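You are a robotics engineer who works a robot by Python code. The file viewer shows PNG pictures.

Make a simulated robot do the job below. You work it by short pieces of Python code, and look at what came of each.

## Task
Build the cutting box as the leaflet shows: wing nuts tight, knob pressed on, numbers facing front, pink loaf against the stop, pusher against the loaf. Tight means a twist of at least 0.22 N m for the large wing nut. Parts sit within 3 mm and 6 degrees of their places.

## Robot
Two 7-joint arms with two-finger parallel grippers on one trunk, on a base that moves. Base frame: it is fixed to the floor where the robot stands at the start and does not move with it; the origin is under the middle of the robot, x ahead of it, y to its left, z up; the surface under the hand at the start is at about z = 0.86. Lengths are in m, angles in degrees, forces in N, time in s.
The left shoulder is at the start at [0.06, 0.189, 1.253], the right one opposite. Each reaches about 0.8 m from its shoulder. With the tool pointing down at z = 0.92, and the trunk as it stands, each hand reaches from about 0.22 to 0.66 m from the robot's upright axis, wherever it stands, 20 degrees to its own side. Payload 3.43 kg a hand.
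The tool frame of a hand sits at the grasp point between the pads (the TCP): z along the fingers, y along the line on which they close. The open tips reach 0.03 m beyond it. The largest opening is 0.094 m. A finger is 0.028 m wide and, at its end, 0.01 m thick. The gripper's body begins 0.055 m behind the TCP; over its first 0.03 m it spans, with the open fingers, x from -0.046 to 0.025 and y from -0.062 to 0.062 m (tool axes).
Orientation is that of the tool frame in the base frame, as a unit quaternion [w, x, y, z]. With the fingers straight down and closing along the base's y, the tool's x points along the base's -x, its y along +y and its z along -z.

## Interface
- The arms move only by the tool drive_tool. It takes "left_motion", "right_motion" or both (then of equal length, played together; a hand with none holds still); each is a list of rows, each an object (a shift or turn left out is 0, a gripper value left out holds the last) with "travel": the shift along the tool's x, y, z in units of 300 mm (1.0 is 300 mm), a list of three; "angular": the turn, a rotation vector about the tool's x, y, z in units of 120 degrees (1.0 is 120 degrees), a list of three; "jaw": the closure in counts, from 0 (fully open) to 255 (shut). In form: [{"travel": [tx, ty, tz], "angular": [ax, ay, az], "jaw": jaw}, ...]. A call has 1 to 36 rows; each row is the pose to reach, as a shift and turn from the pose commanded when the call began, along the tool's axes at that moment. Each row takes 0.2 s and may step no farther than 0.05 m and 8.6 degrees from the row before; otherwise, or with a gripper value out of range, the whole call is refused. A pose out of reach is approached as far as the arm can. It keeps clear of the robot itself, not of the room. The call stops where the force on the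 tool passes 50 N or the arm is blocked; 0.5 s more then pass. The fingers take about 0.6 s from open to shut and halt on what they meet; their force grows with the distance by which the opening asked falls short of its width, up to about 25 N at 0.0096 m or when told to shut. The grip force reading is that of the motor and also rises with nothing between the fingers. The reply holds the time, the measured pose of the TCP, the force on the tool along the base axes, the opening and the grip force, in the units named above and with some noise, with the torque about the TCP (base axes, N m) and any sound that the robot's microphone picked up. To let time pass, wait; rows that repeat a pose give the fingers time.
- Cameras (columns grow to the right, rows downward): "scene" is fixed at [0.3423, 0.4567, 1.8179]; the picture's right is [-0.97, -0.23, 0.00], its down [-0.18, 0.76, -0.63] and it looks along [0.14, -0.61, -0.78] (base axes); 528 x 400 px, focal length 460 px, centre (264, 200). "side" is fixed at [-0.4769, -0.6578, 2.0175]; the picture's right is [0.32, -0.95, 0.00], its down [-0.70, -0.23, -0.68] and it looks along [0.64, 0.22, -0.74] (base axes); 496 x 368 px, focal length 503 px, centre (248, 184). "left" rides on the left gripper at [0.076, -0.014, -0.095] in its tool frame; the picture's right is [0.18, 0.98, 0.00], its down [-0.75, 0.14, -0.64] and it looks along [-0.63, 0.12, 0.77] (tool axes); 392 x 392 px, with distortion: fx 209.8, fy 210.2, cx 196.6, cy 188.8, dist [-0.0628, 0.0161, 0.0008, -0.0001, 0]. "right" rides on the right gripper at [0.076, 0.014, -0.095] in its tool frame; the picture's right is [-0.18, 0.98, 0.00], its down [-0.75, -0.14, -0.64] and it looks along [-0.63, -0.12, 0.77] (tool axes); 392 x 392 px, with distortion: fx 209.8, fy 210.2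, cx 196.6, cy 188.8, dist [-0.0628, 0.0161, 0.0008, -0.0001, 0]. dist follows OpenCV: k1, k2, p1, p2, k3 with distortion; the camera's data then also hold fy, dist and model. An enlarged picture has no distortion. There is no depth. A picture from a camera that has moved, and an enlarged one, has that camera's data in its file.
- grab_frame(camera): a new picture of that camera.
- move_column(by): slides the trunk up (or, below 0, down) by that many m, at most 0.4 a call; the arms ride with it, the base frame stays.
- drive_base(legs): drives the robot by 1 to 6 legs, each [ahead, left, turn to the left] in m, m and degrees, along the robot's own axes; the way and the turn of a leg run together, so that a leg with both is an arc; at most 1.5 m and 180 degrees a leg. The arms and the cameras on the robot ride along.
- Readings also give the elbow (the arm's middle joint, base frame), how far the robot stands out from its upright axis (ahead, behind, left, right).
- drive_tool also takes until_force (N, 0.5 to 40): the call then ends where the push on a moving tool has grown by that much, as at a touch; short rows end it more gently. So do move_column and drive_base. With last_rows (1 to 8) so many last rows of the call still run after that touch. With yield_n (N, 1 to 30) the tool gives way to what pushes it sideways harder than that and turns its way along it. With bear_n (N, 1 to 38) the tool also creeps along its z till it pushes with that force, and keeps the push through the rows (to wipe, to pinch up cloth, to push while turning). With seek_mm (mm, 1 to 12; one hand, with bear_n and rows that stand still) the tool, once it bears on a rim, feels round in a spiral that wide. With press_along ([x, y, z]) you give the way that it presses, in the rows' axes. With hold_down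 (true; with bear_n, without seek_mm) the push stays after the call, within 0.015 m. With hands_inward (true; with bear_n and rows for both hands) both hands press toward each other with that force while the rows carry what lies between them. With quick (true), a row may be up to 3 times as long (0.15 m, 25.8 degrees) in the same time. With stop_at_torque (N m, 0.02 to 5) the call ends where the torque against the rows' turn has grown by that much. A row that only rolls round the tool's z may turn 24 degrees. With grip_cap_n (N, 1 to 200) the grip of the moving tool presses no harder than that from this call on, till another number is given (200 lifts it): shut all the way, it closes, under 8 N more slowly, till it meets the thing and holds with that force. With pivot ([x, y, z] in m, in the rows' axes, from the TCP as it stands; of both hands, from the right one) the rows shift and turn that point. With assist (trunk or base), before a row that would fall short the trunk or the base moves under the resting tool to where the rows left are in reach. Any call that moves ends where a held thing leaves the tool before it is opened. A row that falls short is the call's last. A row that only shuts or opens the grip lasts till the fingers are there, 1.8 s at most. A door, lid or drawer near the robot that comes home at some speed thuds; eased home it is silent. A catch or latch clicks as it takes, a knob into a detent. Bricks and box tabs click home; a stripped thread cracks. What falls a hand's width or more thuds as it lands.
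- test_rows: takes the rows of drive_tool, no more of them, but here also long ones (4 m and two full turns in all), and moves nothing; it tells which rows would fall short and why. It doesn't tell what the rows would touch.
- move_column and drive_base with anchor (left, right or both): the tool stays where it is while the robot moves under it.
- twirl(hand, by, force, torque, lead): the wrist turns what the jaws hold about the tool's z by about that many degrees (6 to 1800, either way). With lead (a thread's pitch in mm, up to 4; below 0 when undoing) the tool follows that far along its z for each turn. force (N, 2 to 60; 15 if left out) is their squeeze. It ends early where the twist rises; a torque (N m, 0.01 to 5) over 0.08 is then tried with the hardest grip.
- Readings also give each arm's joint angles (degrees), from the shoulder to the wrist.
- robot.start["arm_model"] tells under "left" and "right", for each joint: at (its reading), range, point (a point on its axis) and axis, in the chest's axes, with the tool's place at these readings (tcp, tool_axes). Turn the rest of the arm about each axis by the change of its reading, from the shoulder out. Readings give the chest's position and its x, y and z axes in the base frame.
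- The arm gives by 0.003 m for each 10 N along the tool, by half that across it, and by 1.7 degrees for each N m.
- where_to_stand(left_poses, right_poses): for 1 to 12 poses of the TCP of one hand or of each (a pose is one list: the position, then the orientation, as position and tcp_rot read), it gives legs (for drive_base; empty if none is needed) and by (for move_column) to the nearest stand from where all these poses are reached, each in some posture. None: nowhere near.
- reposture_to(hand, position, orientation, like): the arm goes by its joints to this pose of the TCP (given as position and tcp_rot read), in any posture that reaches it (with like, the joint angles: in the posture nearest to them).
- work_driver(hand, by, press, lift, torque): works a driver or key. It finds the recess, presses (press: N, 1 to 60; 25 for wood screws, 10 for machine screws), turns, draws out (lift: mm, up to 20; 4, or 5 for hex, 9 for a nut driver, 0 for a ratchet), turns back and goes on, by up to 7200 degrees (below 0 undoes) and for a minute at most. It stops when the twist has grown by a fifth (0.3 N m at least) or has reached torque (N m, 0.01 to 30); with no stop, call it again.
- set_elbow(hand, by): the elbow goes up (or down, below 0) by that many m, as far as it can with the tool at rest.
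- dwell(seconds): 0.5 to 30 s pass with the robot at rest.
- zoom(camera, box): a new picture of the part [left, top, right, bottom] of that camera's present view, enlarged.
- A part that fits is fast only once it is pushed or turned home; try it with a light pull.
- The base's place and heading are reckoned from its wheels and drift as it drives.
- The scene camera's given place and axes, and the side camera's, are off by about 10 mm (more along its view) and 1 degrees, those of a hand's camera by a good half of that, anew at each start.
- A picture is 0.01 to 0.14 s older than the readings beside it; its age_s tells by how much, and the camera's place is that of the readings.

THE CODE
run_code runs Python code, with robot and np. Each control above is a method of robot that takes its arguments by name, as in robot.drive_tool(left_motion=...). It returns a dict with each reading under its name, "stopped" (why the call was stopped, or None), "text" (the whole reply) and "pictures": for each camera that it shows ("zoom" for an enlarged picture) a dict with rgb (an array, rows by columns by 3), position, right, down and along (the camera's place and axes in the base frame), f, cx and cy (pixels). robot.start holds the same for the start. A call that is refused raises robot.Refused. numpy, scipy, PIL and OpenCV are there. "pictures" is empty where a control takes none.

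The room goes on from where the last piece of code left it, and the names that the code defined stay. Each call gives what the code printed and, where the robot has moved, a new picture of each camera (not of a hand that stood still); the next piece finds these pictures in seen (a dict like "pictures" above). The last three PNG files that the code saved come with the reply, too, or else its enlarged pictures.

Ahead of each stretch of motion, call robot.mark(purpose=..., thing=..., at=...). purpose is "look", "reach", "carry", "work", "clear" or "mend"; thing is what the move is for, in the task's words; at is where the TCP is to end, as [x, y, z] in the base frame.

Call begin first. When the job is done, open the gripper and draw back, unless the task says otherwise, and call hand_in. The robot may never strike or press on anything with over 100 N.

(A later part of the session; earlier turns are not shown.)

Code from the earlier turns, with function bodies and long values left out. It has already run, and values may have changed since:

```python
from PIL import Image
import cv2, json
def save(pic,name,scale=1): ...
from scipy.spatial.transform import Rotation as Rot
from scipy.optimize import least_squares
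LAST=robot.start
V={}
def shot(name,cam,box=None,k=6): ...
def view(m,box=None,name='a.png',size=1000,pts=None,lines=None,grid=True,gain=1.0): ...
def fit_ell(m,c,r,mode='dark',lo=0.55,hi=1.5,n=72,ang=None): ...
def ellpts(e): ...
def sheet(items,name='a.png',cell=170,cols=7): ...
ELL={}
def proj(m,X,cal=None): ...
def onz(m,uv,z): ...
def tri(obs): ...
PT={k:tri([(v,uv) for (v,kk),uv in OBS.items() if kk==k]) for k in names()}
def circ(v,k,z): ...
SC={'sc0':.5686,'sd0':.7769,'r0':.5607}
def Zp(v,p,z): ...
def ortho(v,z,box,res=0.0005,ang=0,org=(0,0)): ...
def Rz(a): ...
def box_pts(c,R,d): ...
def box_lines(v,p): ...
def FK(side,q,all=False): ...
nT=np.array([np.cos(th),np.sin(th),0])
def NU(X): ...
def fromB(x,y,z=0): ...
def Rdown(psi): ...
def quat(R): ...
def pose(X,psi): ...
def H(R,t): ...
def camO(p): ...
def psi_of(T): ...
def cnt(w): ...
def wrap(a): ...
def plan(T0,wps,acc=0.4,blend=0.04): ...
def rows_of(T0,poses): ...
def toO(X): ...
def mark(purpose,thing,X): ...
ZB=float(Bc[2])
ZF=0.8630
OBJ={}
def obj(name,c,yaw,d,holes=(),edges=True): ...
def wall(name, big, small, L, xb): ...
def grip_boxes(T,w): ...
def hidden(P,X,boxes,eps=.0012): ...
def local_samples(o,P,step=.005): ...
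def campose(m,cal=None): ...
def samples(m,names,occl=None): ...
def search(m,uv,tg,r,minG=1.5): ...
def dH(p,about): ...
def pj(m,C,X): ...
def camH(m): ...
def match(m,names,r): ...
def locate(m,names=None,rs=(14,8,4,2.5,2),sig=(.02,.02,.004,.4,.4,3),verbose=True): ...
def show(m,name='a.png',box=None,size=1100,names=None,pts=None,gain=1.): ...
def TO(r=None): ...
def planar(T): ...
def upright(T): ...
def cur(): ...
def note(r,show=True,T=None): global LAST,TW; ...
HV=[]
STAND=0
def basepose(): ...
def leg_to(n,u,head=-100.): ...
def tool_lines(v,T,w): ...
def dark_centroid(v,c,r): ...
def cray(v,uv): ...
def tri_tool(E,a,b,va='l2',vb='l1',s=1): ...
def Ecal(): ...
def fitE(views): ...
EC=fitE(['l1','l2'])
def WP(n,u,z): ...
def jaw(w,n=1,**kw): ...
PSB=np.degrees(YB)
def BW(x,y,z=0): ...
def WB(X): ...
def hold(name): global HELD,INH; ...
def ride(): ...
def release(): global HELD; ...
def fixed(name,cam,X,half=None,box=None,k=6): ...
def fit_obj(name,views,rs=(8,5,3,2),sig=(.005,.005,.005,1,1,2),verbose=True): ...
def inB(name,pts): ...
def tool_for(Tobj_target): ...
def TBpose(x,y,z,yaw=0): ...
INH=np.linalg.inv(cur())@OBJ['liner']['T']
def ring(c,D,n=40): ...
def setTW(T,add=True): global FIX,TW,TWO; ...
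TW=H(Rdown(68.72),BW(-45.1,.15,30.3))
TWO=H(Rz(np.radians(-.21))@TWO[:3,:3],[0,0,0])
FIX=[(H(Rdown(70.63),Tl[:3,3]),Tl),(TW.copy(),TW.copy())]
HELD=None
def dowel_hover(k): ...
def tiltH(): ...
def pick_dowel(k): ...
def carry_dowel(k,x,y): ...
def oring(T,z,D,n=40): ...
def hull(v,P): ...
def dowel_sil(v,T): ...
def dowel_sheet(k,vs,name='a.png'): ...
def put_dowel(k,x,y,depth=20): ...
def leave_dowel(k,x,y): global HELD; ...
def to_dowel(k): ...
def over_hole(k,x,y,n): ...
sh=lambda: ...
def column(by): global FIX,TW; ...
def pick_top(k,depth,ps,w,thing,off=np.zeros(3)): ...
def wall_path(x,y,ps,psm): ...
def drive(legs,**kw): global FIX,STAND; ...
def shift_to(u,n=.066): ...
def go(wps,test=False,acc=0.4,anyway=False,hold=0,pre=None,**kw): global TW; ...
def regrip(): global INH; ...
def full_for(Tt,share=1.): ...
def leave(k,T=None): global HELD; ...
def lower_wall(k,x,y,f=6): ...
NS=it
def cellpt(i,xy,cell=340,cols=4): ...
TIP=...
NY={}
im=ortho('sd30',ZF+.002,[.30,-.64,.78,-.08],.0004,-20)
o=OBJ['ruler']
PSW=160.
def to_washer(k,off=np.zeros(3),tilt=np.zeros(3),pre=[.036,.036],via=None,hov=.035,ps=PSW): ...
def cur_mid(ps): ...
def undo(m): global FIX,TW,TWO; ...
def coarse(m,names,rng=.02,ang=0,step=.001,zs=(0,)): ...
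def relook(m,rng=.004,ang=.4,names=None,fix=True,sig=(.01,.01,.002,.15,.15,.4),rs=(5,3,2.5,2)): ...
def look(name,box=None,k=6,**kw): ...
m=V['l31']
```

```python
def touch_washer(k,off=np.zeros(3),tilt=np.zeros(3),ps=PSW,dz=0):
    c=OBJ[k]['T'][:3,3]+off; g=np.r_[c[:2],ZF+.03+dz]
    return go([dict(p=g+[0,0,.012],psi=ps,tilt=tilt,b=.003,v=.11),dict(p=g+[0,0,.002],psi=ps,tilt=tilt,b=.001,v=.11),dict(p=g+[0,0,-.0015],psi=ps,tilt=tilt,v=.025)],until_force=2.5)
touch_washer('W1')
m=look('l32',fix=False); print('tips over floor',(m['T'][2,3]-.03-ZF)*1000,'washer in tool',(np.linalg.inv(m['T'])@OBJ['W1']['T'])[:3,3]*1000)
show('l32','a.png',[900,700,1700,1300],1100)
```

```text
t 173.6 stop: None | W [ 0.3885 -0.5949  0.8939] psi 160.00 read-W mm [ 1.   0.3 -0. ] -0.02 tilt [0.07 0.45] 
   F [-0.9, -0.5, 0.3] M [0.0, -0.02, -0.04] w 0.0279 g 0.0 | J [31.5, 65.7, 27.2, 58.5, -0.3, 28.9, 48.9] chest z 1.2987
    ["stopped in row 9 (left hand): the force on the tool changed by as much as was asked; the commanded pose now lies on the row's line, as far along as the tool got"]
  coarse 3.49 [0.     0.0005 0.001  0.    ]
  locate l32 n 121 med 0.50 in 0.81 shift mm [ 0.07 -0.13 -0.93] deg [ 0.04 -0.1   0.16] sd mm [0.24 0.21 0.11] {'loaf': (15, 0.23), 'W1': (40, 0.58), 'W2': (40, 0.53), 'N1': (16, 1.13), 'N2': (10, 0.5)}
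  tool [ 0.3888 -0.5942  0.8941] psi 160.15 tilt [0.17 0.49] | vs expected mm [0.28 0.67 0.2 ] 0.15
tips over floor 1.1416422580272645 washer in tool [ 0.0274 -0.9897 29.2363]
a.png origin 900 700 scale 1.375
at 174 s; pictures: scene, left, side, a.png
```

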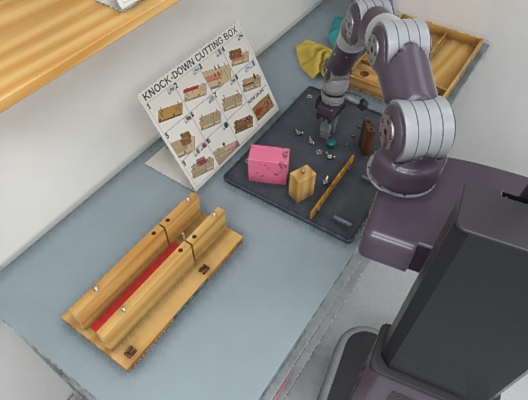

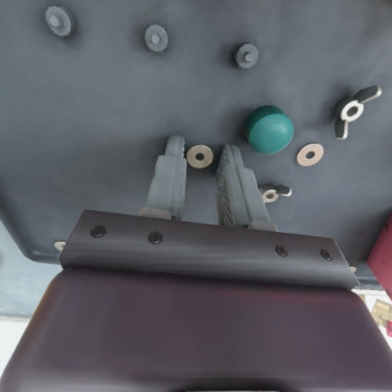

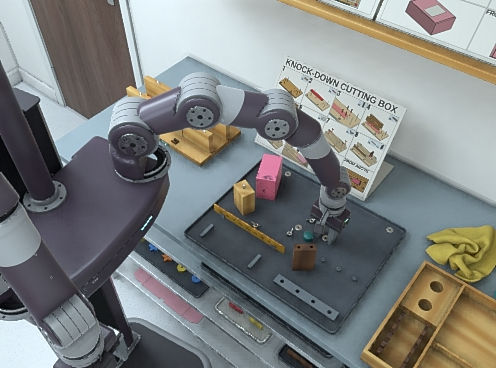

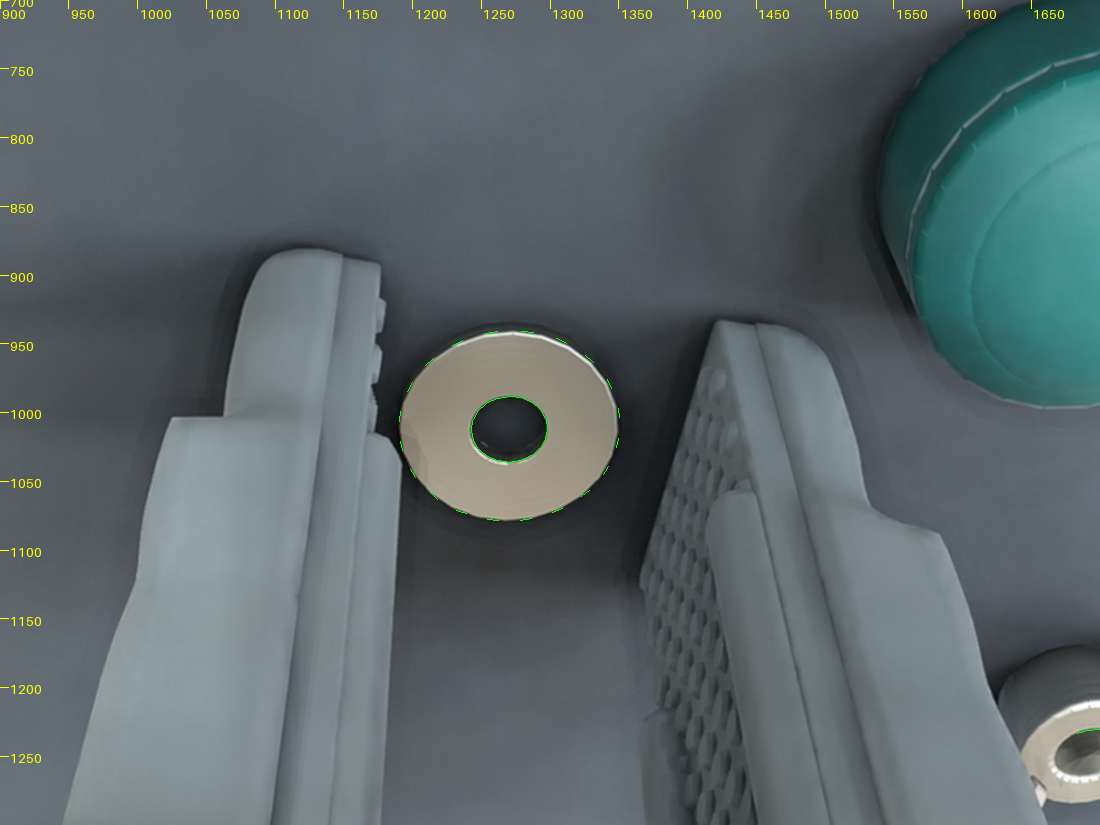

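```python
def nudge_close(dz=.0008,w=0):
    T=cur(); T2=T.copy(); T2[2,3]-=dz
    return note(robot.drive_tool(left_motion=rows_of(T,[(T2,None),(T2,None),(T2,w),(T2,w)])),T=T2)
setTW(m['T']); nudge_close()
m=look('l33',fix=False,names=['W2','N1','N2','loaf'],rng=.002); print('tips over floor',(m['T'][2,3]-.03-ZF)*1000)
view('l33',[900,700,1700,1300],'a.png',1100)
```

```text
t 174.7 stop: None | W [ 0.3888 -0.5942  0.8933] psi 160.00 read-W mm [ 0.1 -0.1  0.7] 0.23 tilt [0.05 0.34] 
   F [0.6, 1.0, 2.9] M [-0.01, 0.01, 0.01] w 0.0186 g 24.9 | J [31.4, 65.8, 27.1, 58.4, -0.4, 28.9, 49.1] chest z 1.2978
  coarse 3.48 [-0.0005 -0.0005  0.002   0.    ]
  locate l33 n 91 med 0.37 in 0.78 shift mm [ 0.25  0.15 -0.5 ] deg [-0.    0.01  0.04] sd mm [0.4  0.28 0.3 ] {'W2': (40, 0.42), 'N1': (16, 0.59), 'N2': (20, 0.32), 'loaf': (15, 0.31)}
  tool [ 0.3885 -0.5945  0.8948] psi 160.27 tilt [0.05 0.33] | vs expected mm [-0.26 -0.3   1.49] 0.27
tips over floor 1.8324124815913834
a.png origin 900 700 scale 1.375
at 175 s; pictures: scene, left, side, a.png
```

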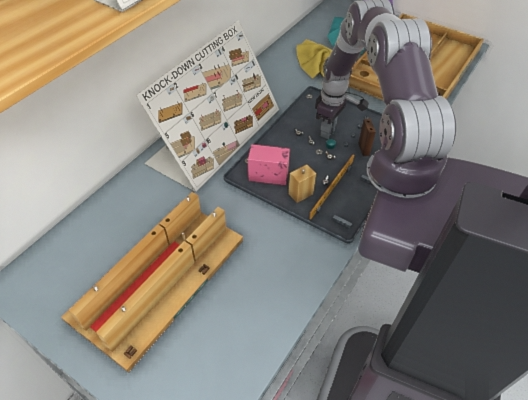

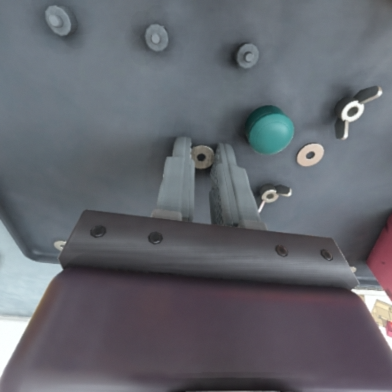

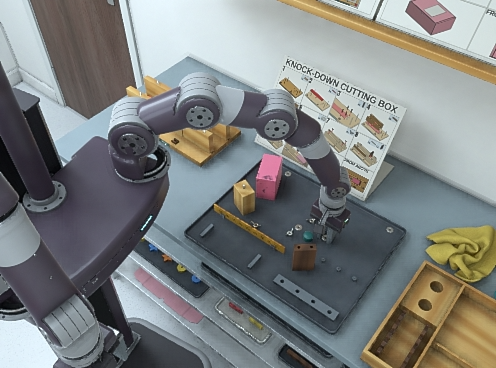

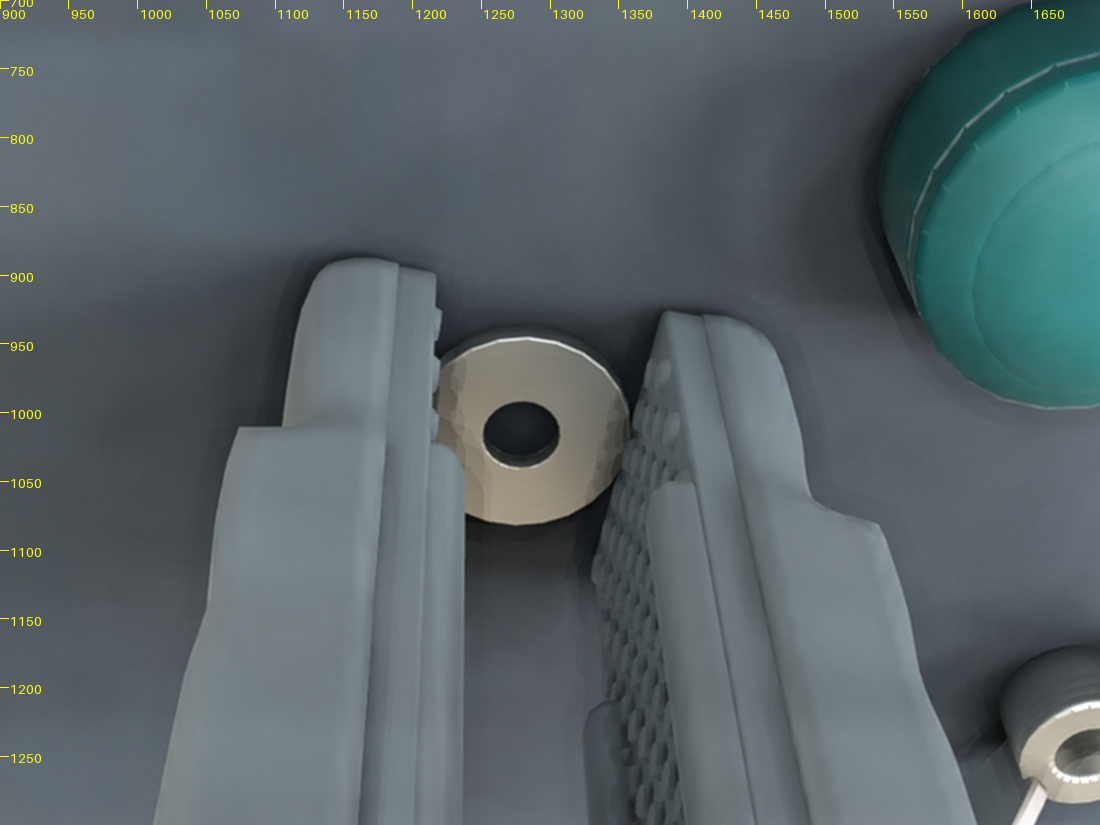

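```python
TIPZ=.0311
def washer_in_hand(m,k,z=.0292):
    """centre of the held washer's top face in the tool frame, from its hole and rim"""
    T=m['C']@np.linalg.inv(EC); c=proj(m,T[:3,:3]@INH[:3,3]+T[:3,3]); e,q=fit_ell(m,c,26,lo=.6,hi=1.4)
    uv=ellpts(e); d=np.c_[(uv-[m['cx'],m['cy']])/m['f'],np.ones(len(uv))]@EC[:3,:3].T; P=EC[:3,3]+d*((z-EC[2,3])/d[:,2:])
    s=least_squares(lambda p:np.linalg.norm(P[:,:2]-p[:2],axis=1)-p[2],[*P.mean(0)[:2],.003]); r=np.linalg.norm(P[:,:2]-s.x[:2],axis=1)
    print('  washer in tool',(s.x[:2]*1000).round(2),'hole dia %.2f roundness %.2f q %.2f'%(s.x[2]*2000,(r.max()-r.min())*1000,q)); return np.r_[s.x[:2],z],e
def stud_top(m,x,y):
    c=proj(m,BW(x,y,87)); P,R=campose(m); r=.0021*m['f']/((BW(x,y,87)-P)@R[:,2]); e,q=fit_ell(m,c,r,'any',lo=.7,hi=1.25); X=onz(m,ellpts(e),ZB+.087)[:,:2]
    s=least_squares(lambda p:np.linalg.norm(X-p[:2],axis=1)-p[2],[*X.mean(0),.002]); print('  stud top',WB(np.r_[s.x[:2],ZB+.087]).round(2),'dia %.2f q %.2f'%(s.x[2]*2000,q)); return np.r_[s.x[:2],ZB+.087],e
BN=['board','liner','L1','L2','S1','S2']
def carry_washer(k,x,y,via=None,ps=PSB-90,tilt=np.zeros(3)):
    p0=cur()[:3,3]; R=Rot.from_rotvec(tilt).as_matrix()@Rdown(ps); t=BW(x,y,87+24)-R@INH[:3,3]; mark('carry','washer',BW(x,y,77)-R@INH[:3,3])
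    tl0=Rot.from_matrix(cur()[:3,:3]@Rdown(psi_of(cur())).T).as_rotvec()
    go([dict(p=p0+[0,0,.01],v=.2,b=.003,tilt=tl0),dict(p=np.r_[p0[:2],1.0],b=.02,tilt=tl0),dict(p=np.r_[(p0+.25*(t-p0))[:2],1.04] if via is None else via,b=.08,tilt=tilt,psi=ps),dict(p=t+[0,0,.025],psi=ps,b=.02,tilt=tilt),dict(p=t,psi=ps,v=.5,tilt=tilt)])
def over_stud(k,x,y,n,z=.0292,rng=.004):
    global INH
    m=look(f'l{n}',names=BN,rng=rng); c,e=washer_in_hand(m,k,z); INH[:3,3]=c; OBJ[k]['T']=m['T']@INH; s,e2=stud_top(m,x,y); m['stud']=s
    print('  washer over board',WB(OBJ[k]['T'][:3,3]).round(2))
    view(m,[950,620,1650,1220],'b.png',1050,lines=[ellpts(e),ellpts(e2)]); show(m,'a.png',size=1100); return m
hold('W1'); INH=H(np.diag([1.,-1,-1]),[0,0,.0292]); ride()
carry_washer('W1',170,-40.5,via=WP(.585,-.27,1.04)); m=over_stud('W1',170,-40.5,34)
```

```text
in hand [ 0.0289 -0.726  28.4441]
t 179.2 stop: None | W [ 0.6016 -0.1475  1.0219] psi 159.10 read-W mm [ 0.6 -2.   0.9] -0.15 tilt [-0.19  0.26] 
   F [-0.5, 0.3, 1.3] M [-0.03, -0.01, 0.0] w 0.0186 g 25.0 | J [102.2, 31.2, 36.2, 89.0, -1.0, 23.7, -22.3] chest z 1.2996
  coarse 3.45 [ 0.    -0.001  0.002  0.   ]
  locate l34 n 509 med 0.52 in 0.80 shift mm [ 0.78 -0.14 -0.52] deg [0.13 0.14 0.  ] sd mm [0.13 0.18 0.1 ] {'board': (99, 0.41), 'liner': (46, 0.81), 'L1': (125, 0.27), 'L2': (104, 0.74), 'S1': (24, 0.34), 'S2': (111, 0.72)}
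  tool [ 0.6021 -0.1484  1.0231] psi 158.95 tilt [-0.32  0.39] | vs expected mm [ 0.53 -0.9   1.26] -0.15
  washer in tool [ 0.4  -0.08] hole dia 6.27 roundness 0.26 q 0.37
  stud top [169.94 -40.08  87.  ] dia 4.01 q 0.13
  washer over board [170.61 -40.31 112.26]
b.png origin 950 620 scale 1.5
a.png origin 0 0 scale 0.4409
at 179 s; pictures: scene, left, side, b.png, a.png
```

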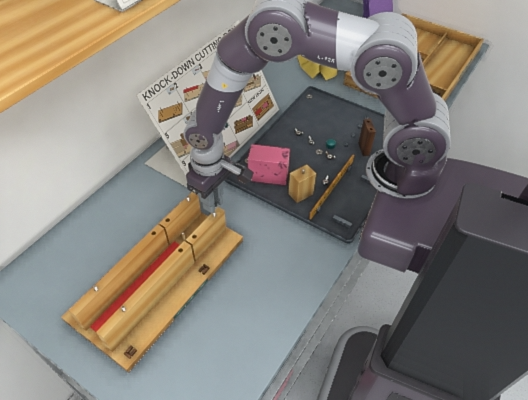

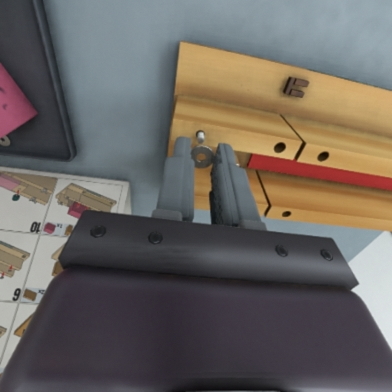

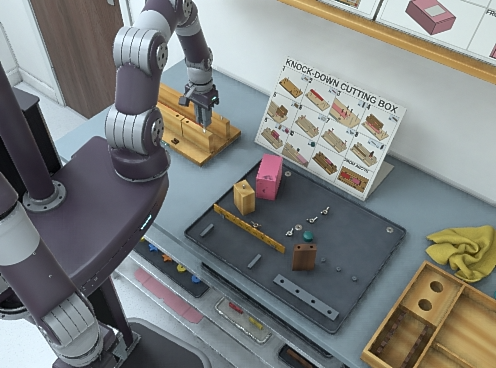

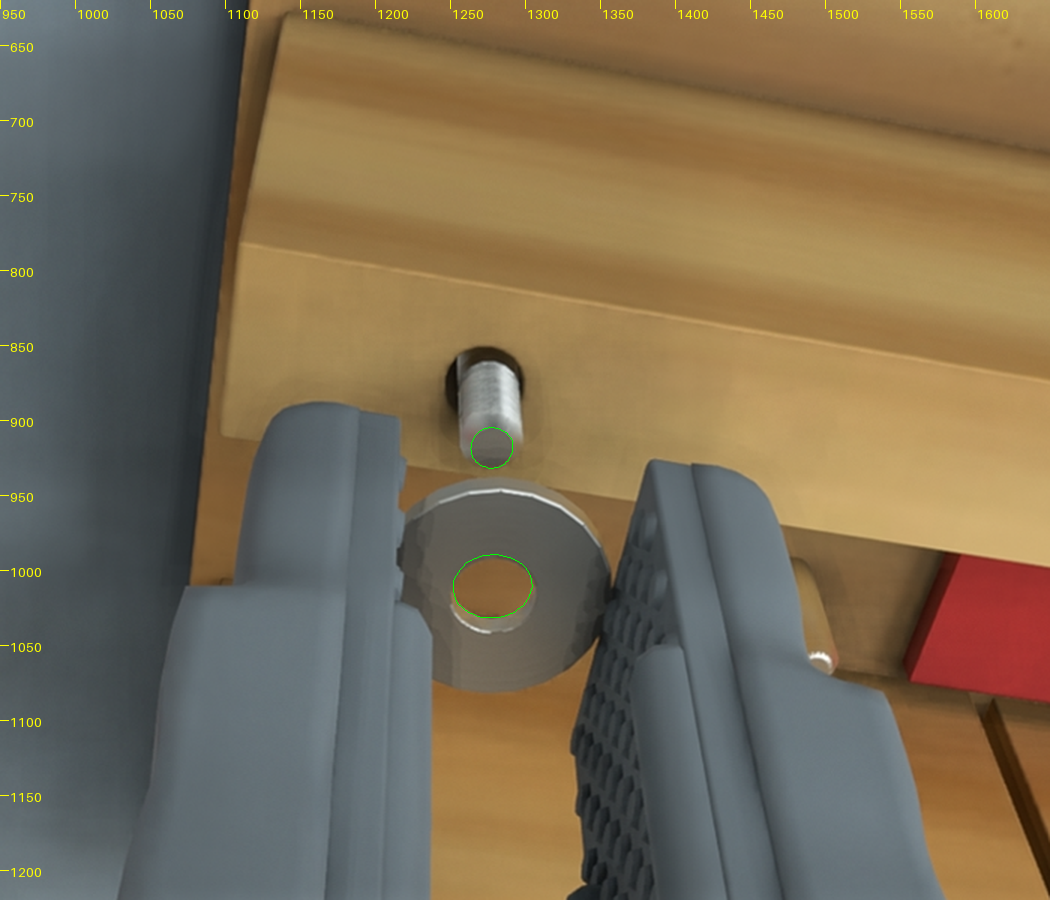

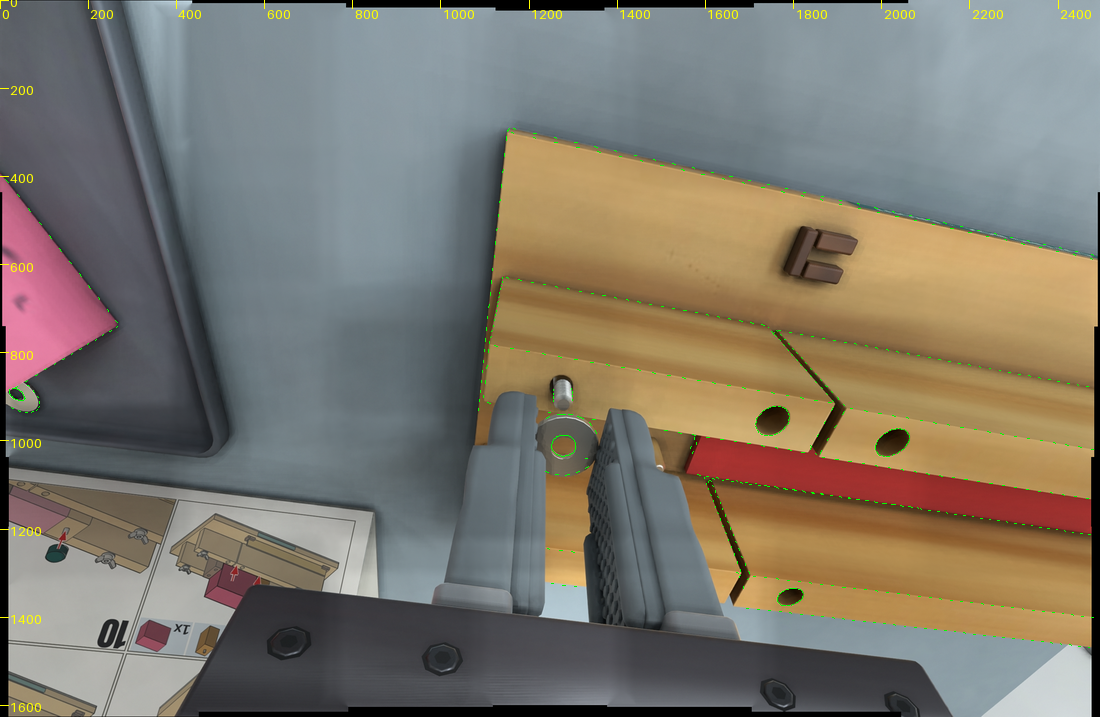

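```python
def washer_in_hand(m,k,z=.0292):
    """held washer's top face in the tool frame, from the edges that are true outlines"""
    p=np.r_[INH[:2,3]]; Rw=INH[:3,:3]; zc=lambda xy:z
    if Rw[2,2]>-.9999: pass
    nrm=Rw[:,2]; e1=np.cross([0,1,0],-nrm); e1/=np.linalg.norm(e1); e2=np.cross(-nrm,e1)
    arcs=[(.0034,np.radians(np.linspace(-85,70,24))),(.01,np.radians(np.linspace(115,215,24)))]
    def pts(p): return np.concatenate([np.r_[p,z]+r*(np.cos(t)[:,None]*e1+np.sin(t)[:,None]*e2) for r,t in arcs]),np.concatenate([-np.sin(t)[:,None]*e1+np.cos(t)[:,None]*e2 for r,t in arcs])
    best=None
    for dx in np.arange(-.002,.00201,.0005):
        q0=p+[dx,0]
        for r in(4,2.5,2):
            X,U=pts(q0); uv=pj(m,EC,X); tg=pj(m,EC,X+1e-4*U)-uv; tg/=np.linalg.norm(tg,axis=1,keepdims=True); q,nr,ok=search(m,uv,tg,r,2.5)
            f=lambda a:(((pj(m,EC,pts(a)[0])-q)*nr).sum(1))[ok]
            if ok.sum()<8: break
            q0=least_squares(f,q0,loss='cauchy',f_scale=.7,x_scale=1e-3).x
        else:
            sc=np.sum(np.abs(f(q0))<1)
            if best is None or sc>best[0]: best=(sc,q0)
    print('  washer in tool',(best[1]*1000).round(2),'inliers',best[0],'of 48'); return np.r_[best[1],z],pj(m,EC,pts(best[1])[0])
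ob=[]
for v in('l25','l15','l34'):
    m=V[v]; c=proj(m,BW(170,-40.5,87.5)); P,R=campose(m); r=.002*m['f']/((BW(170,-40.5,87)-P)@R[:,2]); e,q=fit_ell(m,c,r,'any',lo=.7,hi=1.25); ob.append((v,e[:2],e)); print(v,q,WB(onz(m,e[:2],ZB+.087)),WB(onz(m,e[:2],ZB+.088)))
print(WB(tri([(a,b) for a,b,e in ob])))
sheet([(v,v,c,45,[ellpts(e)]) for v,c,e in ob],'a.png',330,4)
m=V['l34']; c,uv=washer_in_hand(m,'W1'); view(m,[1150,820,1420,1120],'b.png',1000,pts=uv)
```

```text
l25 0.0730784900324827 [169.8314 -40.9034  87.    ] [170.0964 -40.3265  88.    ]
l15 0.11478851610872587 [170.0773 -40.2835  87.    ] [169.3652 -41.2955  88.    ]
l34 0.13085524729407266 [169.9449 -40.1001  87.    ] [170.067  -40.5942  88.    ]
[169.9427 -40.5221  87.434 ]
  washer in tool [-0.2   0.12] inliers 41 of 48
b.png origin 1150 820 scale 3.0
at 179 s; pictures: a.png, b.png
```

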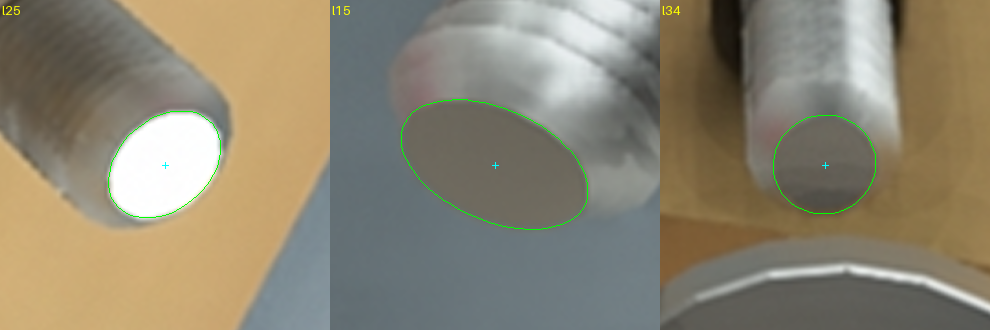

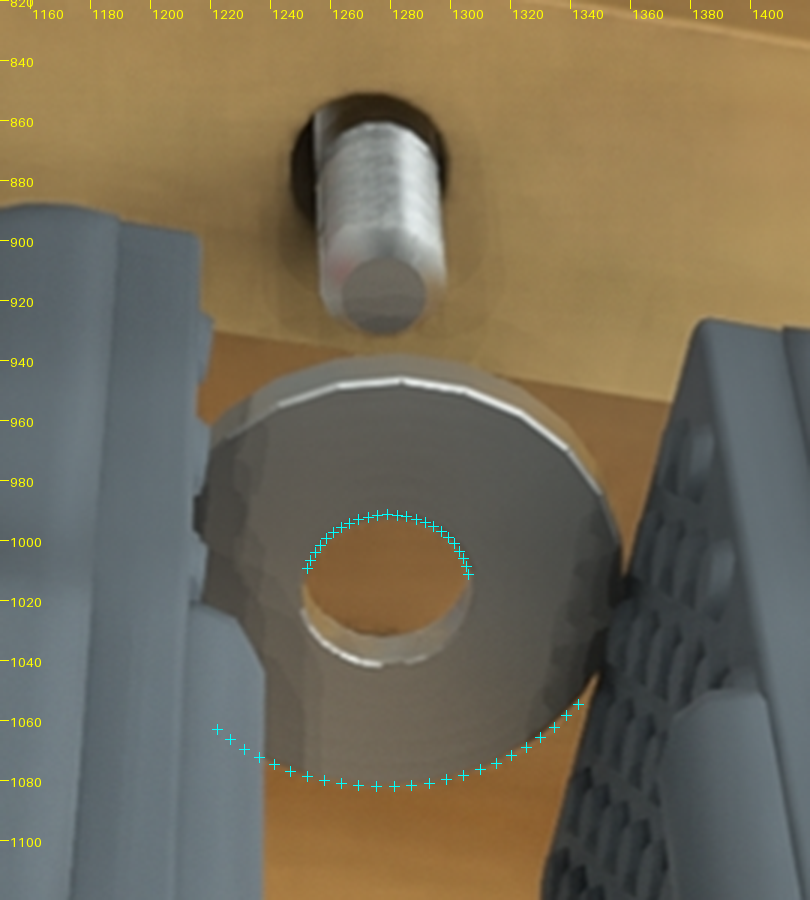

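```python
ZS=87.5
def stud_top(m,x,y):
    c=proj(m,BW(x,y,ZS)); P,R=campose(m); r=.002*m['f']/((BW(x,y,ZS)-P)@R[:,2]); e,q=fit_ell(m,c,r,'any',lo=.7,hi=1.25); X=onz(m,ellpts(e),ZB+ZS/1000)[:,:2]
    s=least_squares(lambda p:np.linalg.norm(X-p[:2],axis=1)-p[2],[*X.mean(0),.002]); S=np.r_[s.x[:2],ZB+ZS/1000]; good=abs(s.x[2]*2000-4)<.35 and q<.4 and np.linalg.norm(S-BW(x,y,ZS))<.001
    print('  stud top',WB(S).round(2),'dia %.2f q %.2f'%(s.x[2]*2000,q),'used' if good else 'NOT used'); return (S if good else BW(x,y,ZS)),e
def over_stud(k,x,y,n,z=.0292,rng=.004,m=None):
    global INH
    m=m or look(f'l{n}',names=BN,rng=rng); c,uv=washer_in_hand(m,k,z); INH[:3,3]=c; OBJ[k]['T']=m['T']@INH; s,e2=stud_top(m,x,y); m['stud']=s
    print('  washer over board',WB(OBJ[k]['T'][:3,3]).round(2))
    view(m,[1050,760,1550,1160],'b.png',1000,lines=[uv[:24],uv[24:],ellpts(e2)]); show(m,'a.png',size=1000); return m
def put_washer(k,m):
    T=cur(); tl=Rot.from_matrix(T[:3,:3]@Rdown(psi_of(T)).T).as_rotvec(); p=T[:3,3]+(m['stud']-OBJ[k]['T'][:3,3])
    go([dict(p=p+[0,0,.010],tilt=tl,b=.003,v=.11),dict(p=p+[0,0,.004],tilt=tl,b=.001,v=.1),dict(p=p+[0,0,-.0115],tilt=tl,v=.05)],until_force=2.5); print('  washer top',WB(OBJ[k]['T'][:3,3]))
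m=over_stud('W1',170,-40.5,34,m=V['l34']); put_washer('W1',m)
z=robot.zoom(camera='left',box=[160,115,245,200])['pictures']['zoom']; save(z,'a.png',2); Image.new('RGB',(8,8)).save('b.png')
```

```text
washer in tool [-0.2   0.12] inliers 41 of 48
  stud top [170.   -40.33  87.5 ] dia 3.99 q 0.13 used
  washer over board [170.41 -39.7  112.26]
b.png origin 1050 760 scale 2.0
a.png origin 0 0 scale 0.4008
t 182.2 stop: None | W [ 0.6017 -0.1478  0.9887] psi 159.07 read-W mm [-0.6  1.2  0. ] -0.28 tilt [-0.28  0.4 ] 
   F [-0.1, 0.3, 0.0] M [0.04, 0.02, -0.02] w 0.0186 g 24.7 | J [102.3, 36.5, 37.6, 86.0, -1.1, 20.1, -22.3] chest z 1.2996
    ["stopped in row 11 (left hand): the force on the tool changed by as much as was asked; the commanded pose now lies on the row's line, as far along as the tool got"]
  washer top [170.1308 -40.1063  77.8372]
at 182 s; pictures: scene, left, side, a.png, b.png
```

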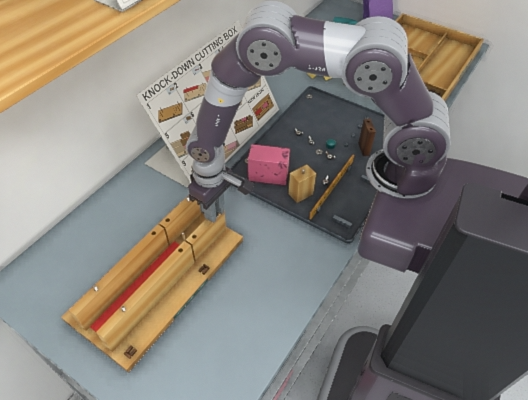

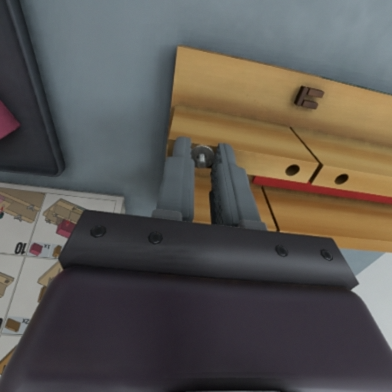

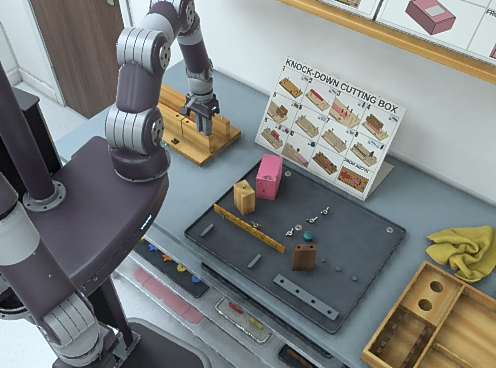

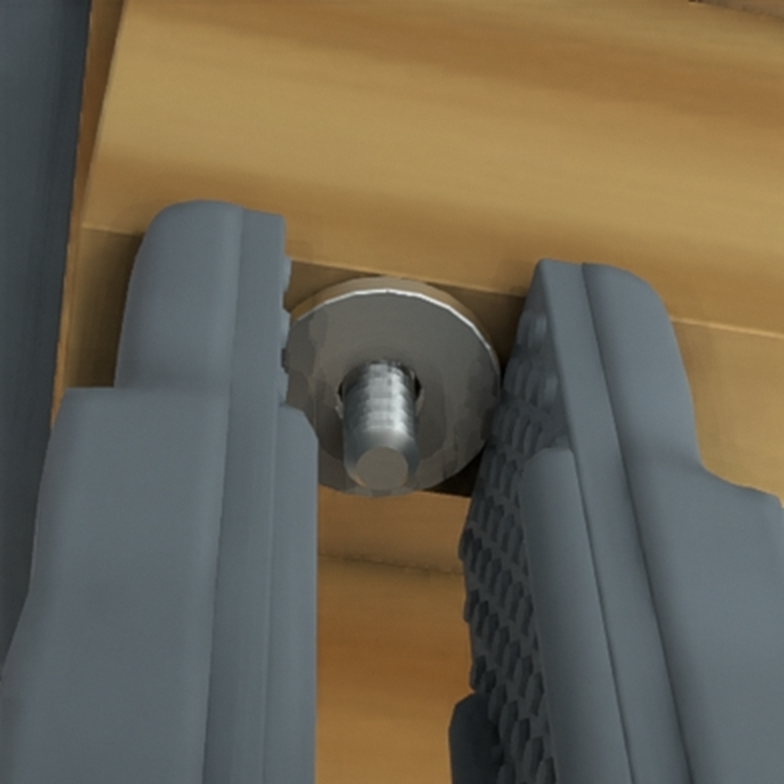

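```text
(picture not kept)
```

```python
def leave_washer(k,x,y):
    leave(k,TBpose(x,y,77)); OBJ[k]['holes']=[(0,0,.0198)]; OBJ[k]['skip']=True
    OBJ['board']['cyl']=[c if abs(c[0]*1000-x)+abs(c[1]*1000-y)>1 else (c[0],c[1],.079,.085,.006) for c in OBJ['board']['cyl']]
leave_washer('W1',170,-40.5)
p0=cur()[:3,3]; mark('clear','washer',np.r_[p0[:2],1.03])
go([dict(p=np.r_[p0[:2],1.03],w=.028,v=.6)],pre=[.028,.028])
mark('reach','washer',np.r_[OBJ['W3']['T'][:2,3],ZF+.03])
shift_to(-.228)
off3=-.003*nT
to_washer('W3',off3,pre=None,hov=.04)
m=shot('l35','left',[0,0,392,255]); m['TW0']=cur(); m['C']=tiltH()@EC; m['TO']=TO(); m['stand']=STAND
view('l35',None,'a.png',1300,pts={k:proj(m,OBJ[k]['T'][:3,3]) for k in('W3','N3')})
fixed('sc35','scene',[cur()[:3,3],OBJ['W3']['T'][:3,3]],25); fixed('sd35','side',[cur()[:3,3],OBJ['W3']['T'][:3,3]],25)
view('sc35',None,'b.png',1000,lines=tool_lines('sc35',cur(),.028)); view('sd35',None,'c.png',1000,lines=tool_lines('sd35',cur(),.028))
```

```text
t 183.8 stop: None | W [ 0.6017 -0.1478  1.03  ] psi 159.07 read-W mm [-1.6  1.1 -0.2] -0.28 tilt [-0.28  0.4 ] 
   F [0.3, 0.0, 0.1] M [-0.02, -0.01, -0.02] w 0.0282 g 0.0 | J [102.3, 30.2, 36.1, 89.7, -1.0, 24.2, -22.5] chest z 1.2996
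t 185.8 stop: None | W [ 0.5419 -0.3131  1.0298] psi 158.68 read-W mm [0. 0. 0.] 0.00 tilt [-0.19  0.27] 
   F [-0.5, -0.1, -0.1] M [0.0, -0.01, 0.02] w 0.0282 g 0.0 | J [102.5, 30.3, 36.0, 89.6, -0.4, 24.2, -23.1] chest z 1.2986
   base n,u,heading [   0.0668   -0.2274 -100.0757]
t 189.4 stop: None | W [ 0.4726 -0.7608  0.933 ] psi 160.00 read-W mm [ 2.   0.4 -1.1] -0.38 tilt [-0.3   0.28] 
   F [-0.2, 0.2, 0.8] M [0.02, -0.02, 0.0] w 0.0282 g 0.1 | J [46.2, 76.6, 14.2, 42.5, 0.2, 46.9, 33.7] chest z 1.2986
a.png origin 0 0 scale 0.521
b.png origin 0 0 scale 1.8904
c.png origin 0 0 scale 2.0
at 189 s; pictures: scene, right, left, side, a.png, b.png, c.png
```

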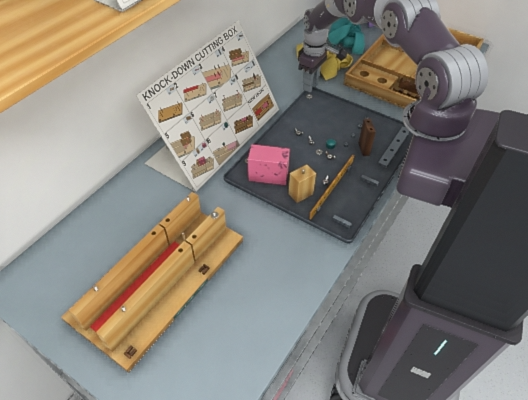

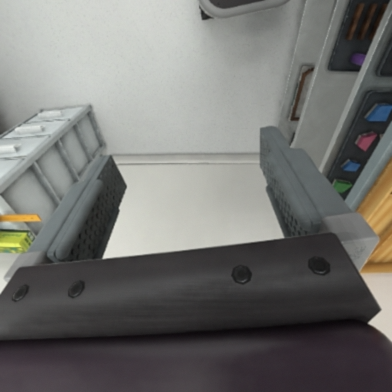

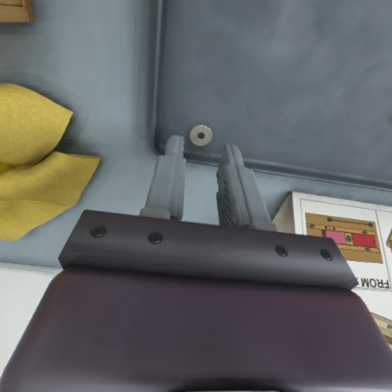

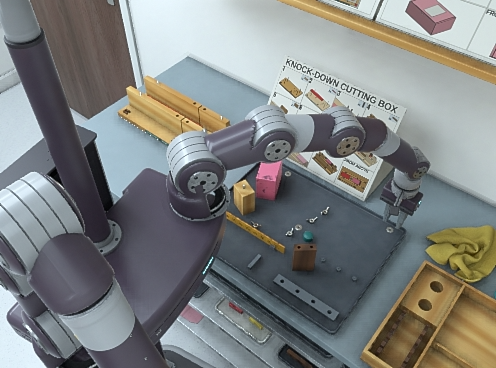

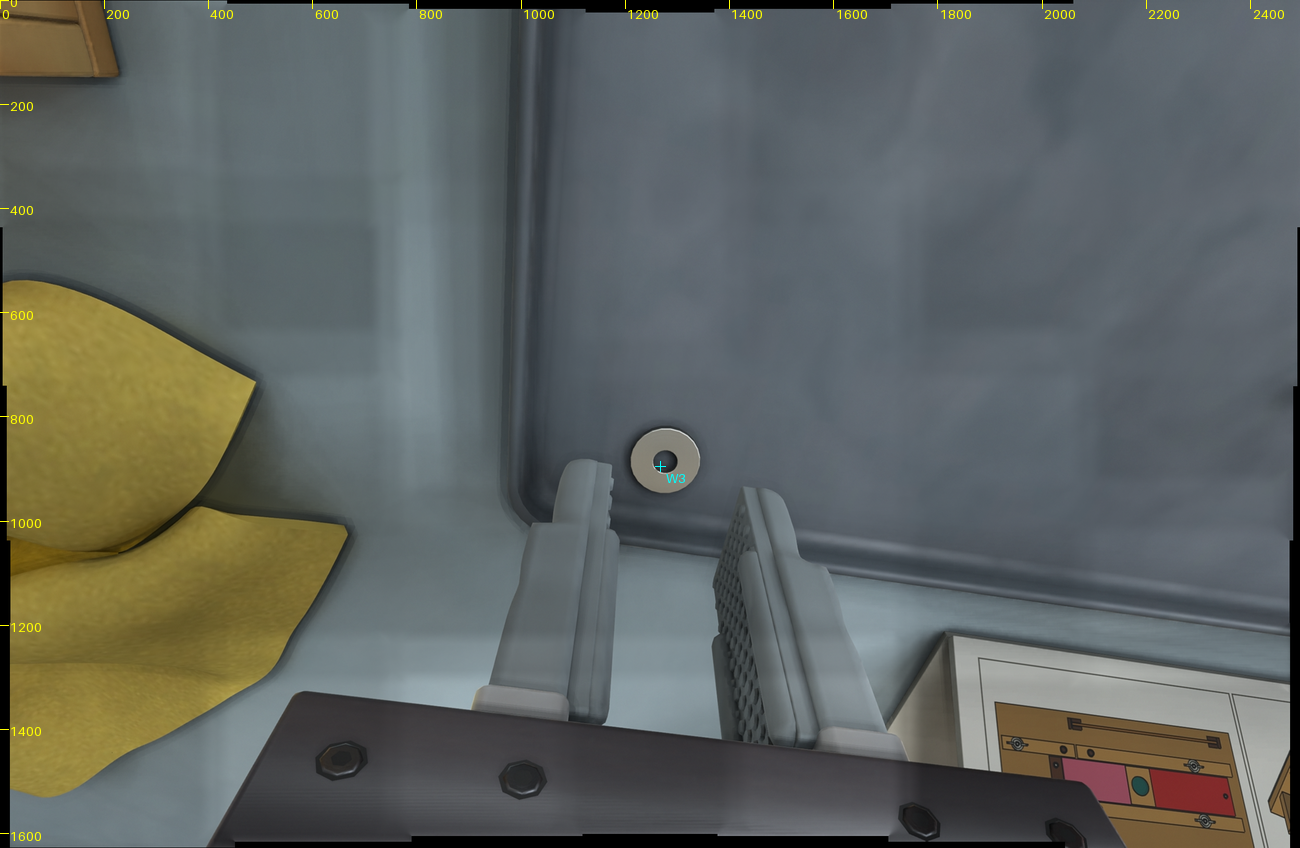

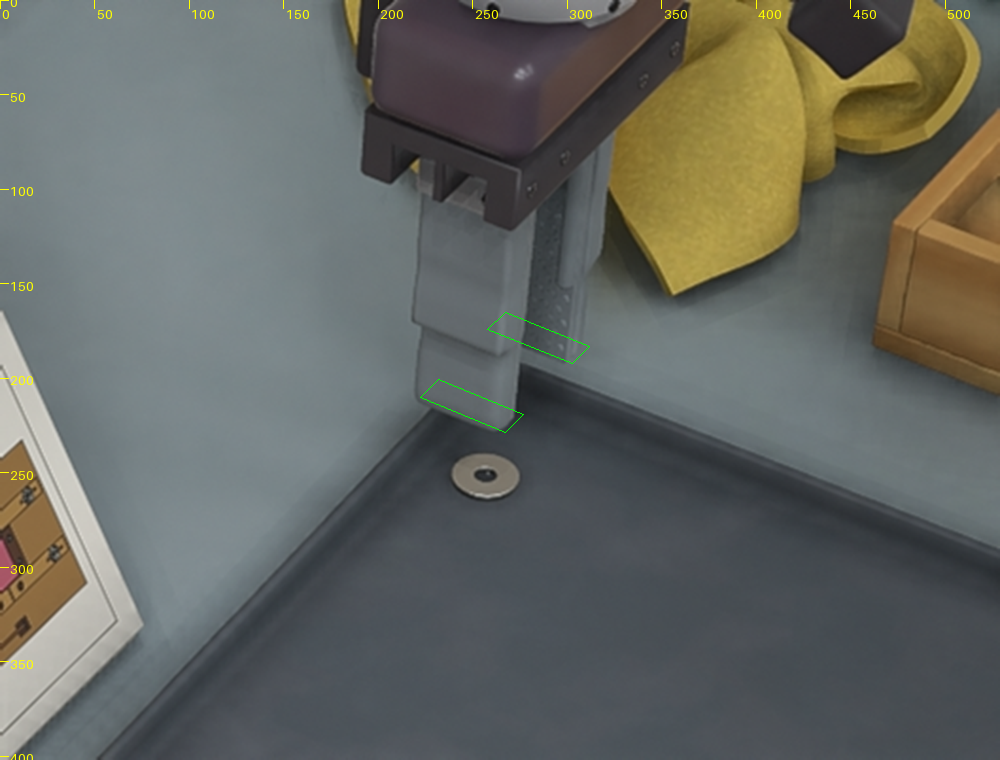

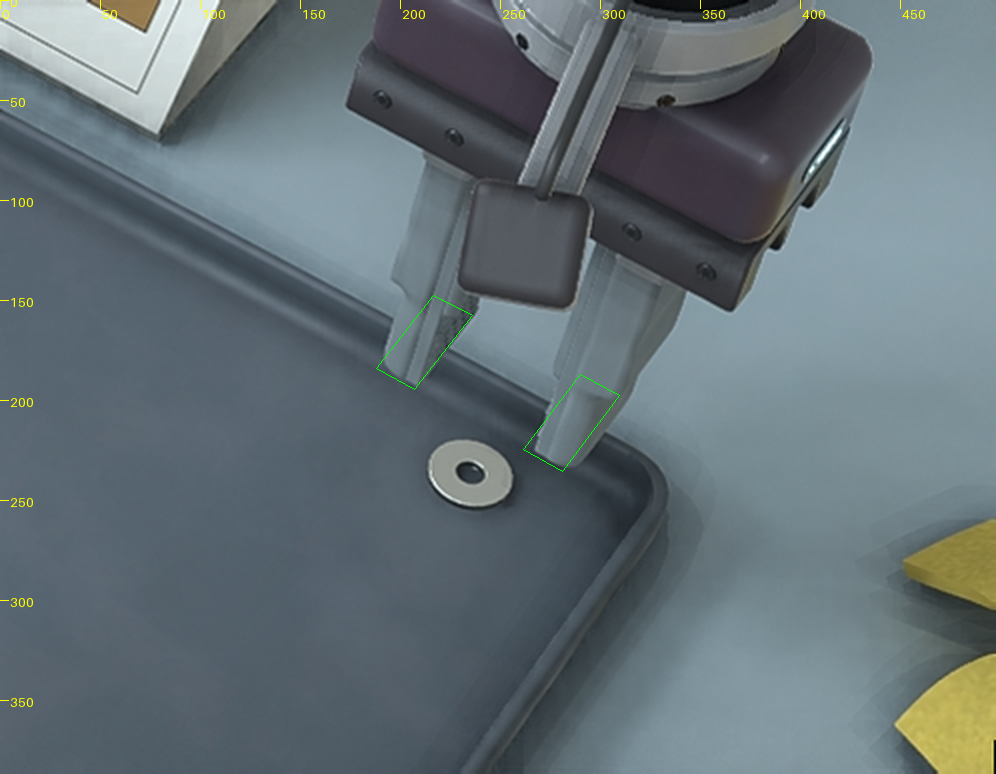

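```python
SCR=np.array([[.02438,y,-.06366] for y in(.03912,.02146,-.02146,-.03912)])
def screw_obs(v,T,r=7):
    out=[]
    for X in SCR:
        c=proj(v,T[:3,:3]@X+T[:3,3]); m=V[v]; x0,y0=int(c[0])-r,int(c[1])-r
        if x0<3 or y0<3: continue
        a=m['rgb'][y0:y0+2*r+1,x0:x0+2*r+1].astype(np.float32).mean(-1); g=cv2.GaussianBlur(a,(0,0),2.5)-cv2.GaussianBlur(a,(0,0),6)
        i,j=np.unravel_index(g.argmin(),g.shape); out.append((v,X,np.array([x0+j+.5,y0+i+.5])))
    return out
ob=[('sd35',X,np.array(p)/2) for X,p in zip(SCR,[(382,98),(454,136),(632,232),(706,271)])]+[('sc35',X,np.array(p)/1.8904) for X,p in zip(SCR,[(531,189),(565,156),(643,80),(675,50)])]
m=V['l35']; T0=tiltH(); e,q=fit_ell(m,np.array((665,461))/.521,63,'bright'); e2,q2=fit_ell(m,np.array((665,461))/.521,22)
def res(p):
    T=dH(p,T0[:3,3])@T0; r=[(proj(v,T[:3,:3]@X+T[:3,3])-uv)/.6 for v,X,uv in ob]
    r.append((pj(m,T@EC,OBJ['W3']['T'][None,:3,3])[0]-e2[:2])/1.5); r.append(p[3:]/np.radians([.1,.1,.4])); return np.concatenate(r)
s=least_squares(res,np.zeros(6),x_scale=1e-3); T=dH(s.x,T0[:3,3])@T0; print(s.x[:3]*1000,np.degrees(s.x[3:]),s.fun.round(1))
m['C']=T@EC; m['T']=T; setTW(T)
for p in[(660,505),(660,518),(660,530),(660,548),(1000,550),(1000,565),(1000,575),(1000,592)]: print(p,NU(onz(m,np.array(p)/.521,ZF)),NU(onz(m,np.array(p)/.521,.872)))
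view(m,[900,750,1700,1200],'a.png',1200,gain=1.5,lines=[proj(m,np.array([WP(n,u,ZF) for u in(-.59,-.5)])) for n in(.718,.724)])
```

```text
[ 2.3934 -1.63   -1.5792] [-0.0382  0.0843  0.0391] [ 1.3  0.7  0.5  0.8 -1.  -0.2 -1.1  0.4  0.4 -0.5 -0.4  0.3  0.1 -0.1 -0.3 -0.8 -0.6 -0.7 -0.4  0.8  0.1]
(660, 505) [ 0.7224 -0.5518] [ 0.7175 -0.5529]
(660, 518) [ 0.7267 -0.551 ] [ 0.7216 -0.5521]
(660, 530) [ 0.7309 -0.5503] [ 0.7255 -0.5514]
(660, 548) [ 0.7373 -0.5491] [ 0.7316 -0.5503]
(1000, 550) [ 0.7199 -0.443 ] [ 0.7152 -0.4497]
(1000, 565) [ 0.7252 -0.4401] [ 0.7202 -0.4469]
(1000, 575) [ 0.7289 -0.4381] [ 0.7236 -0.445 ]
(1000, 592) [ 0.7353 -0.4346] [ 0.7297 -0.4417]
a.png origin 900 750 scale 1.5
at 189 s; pictures: a.png
```

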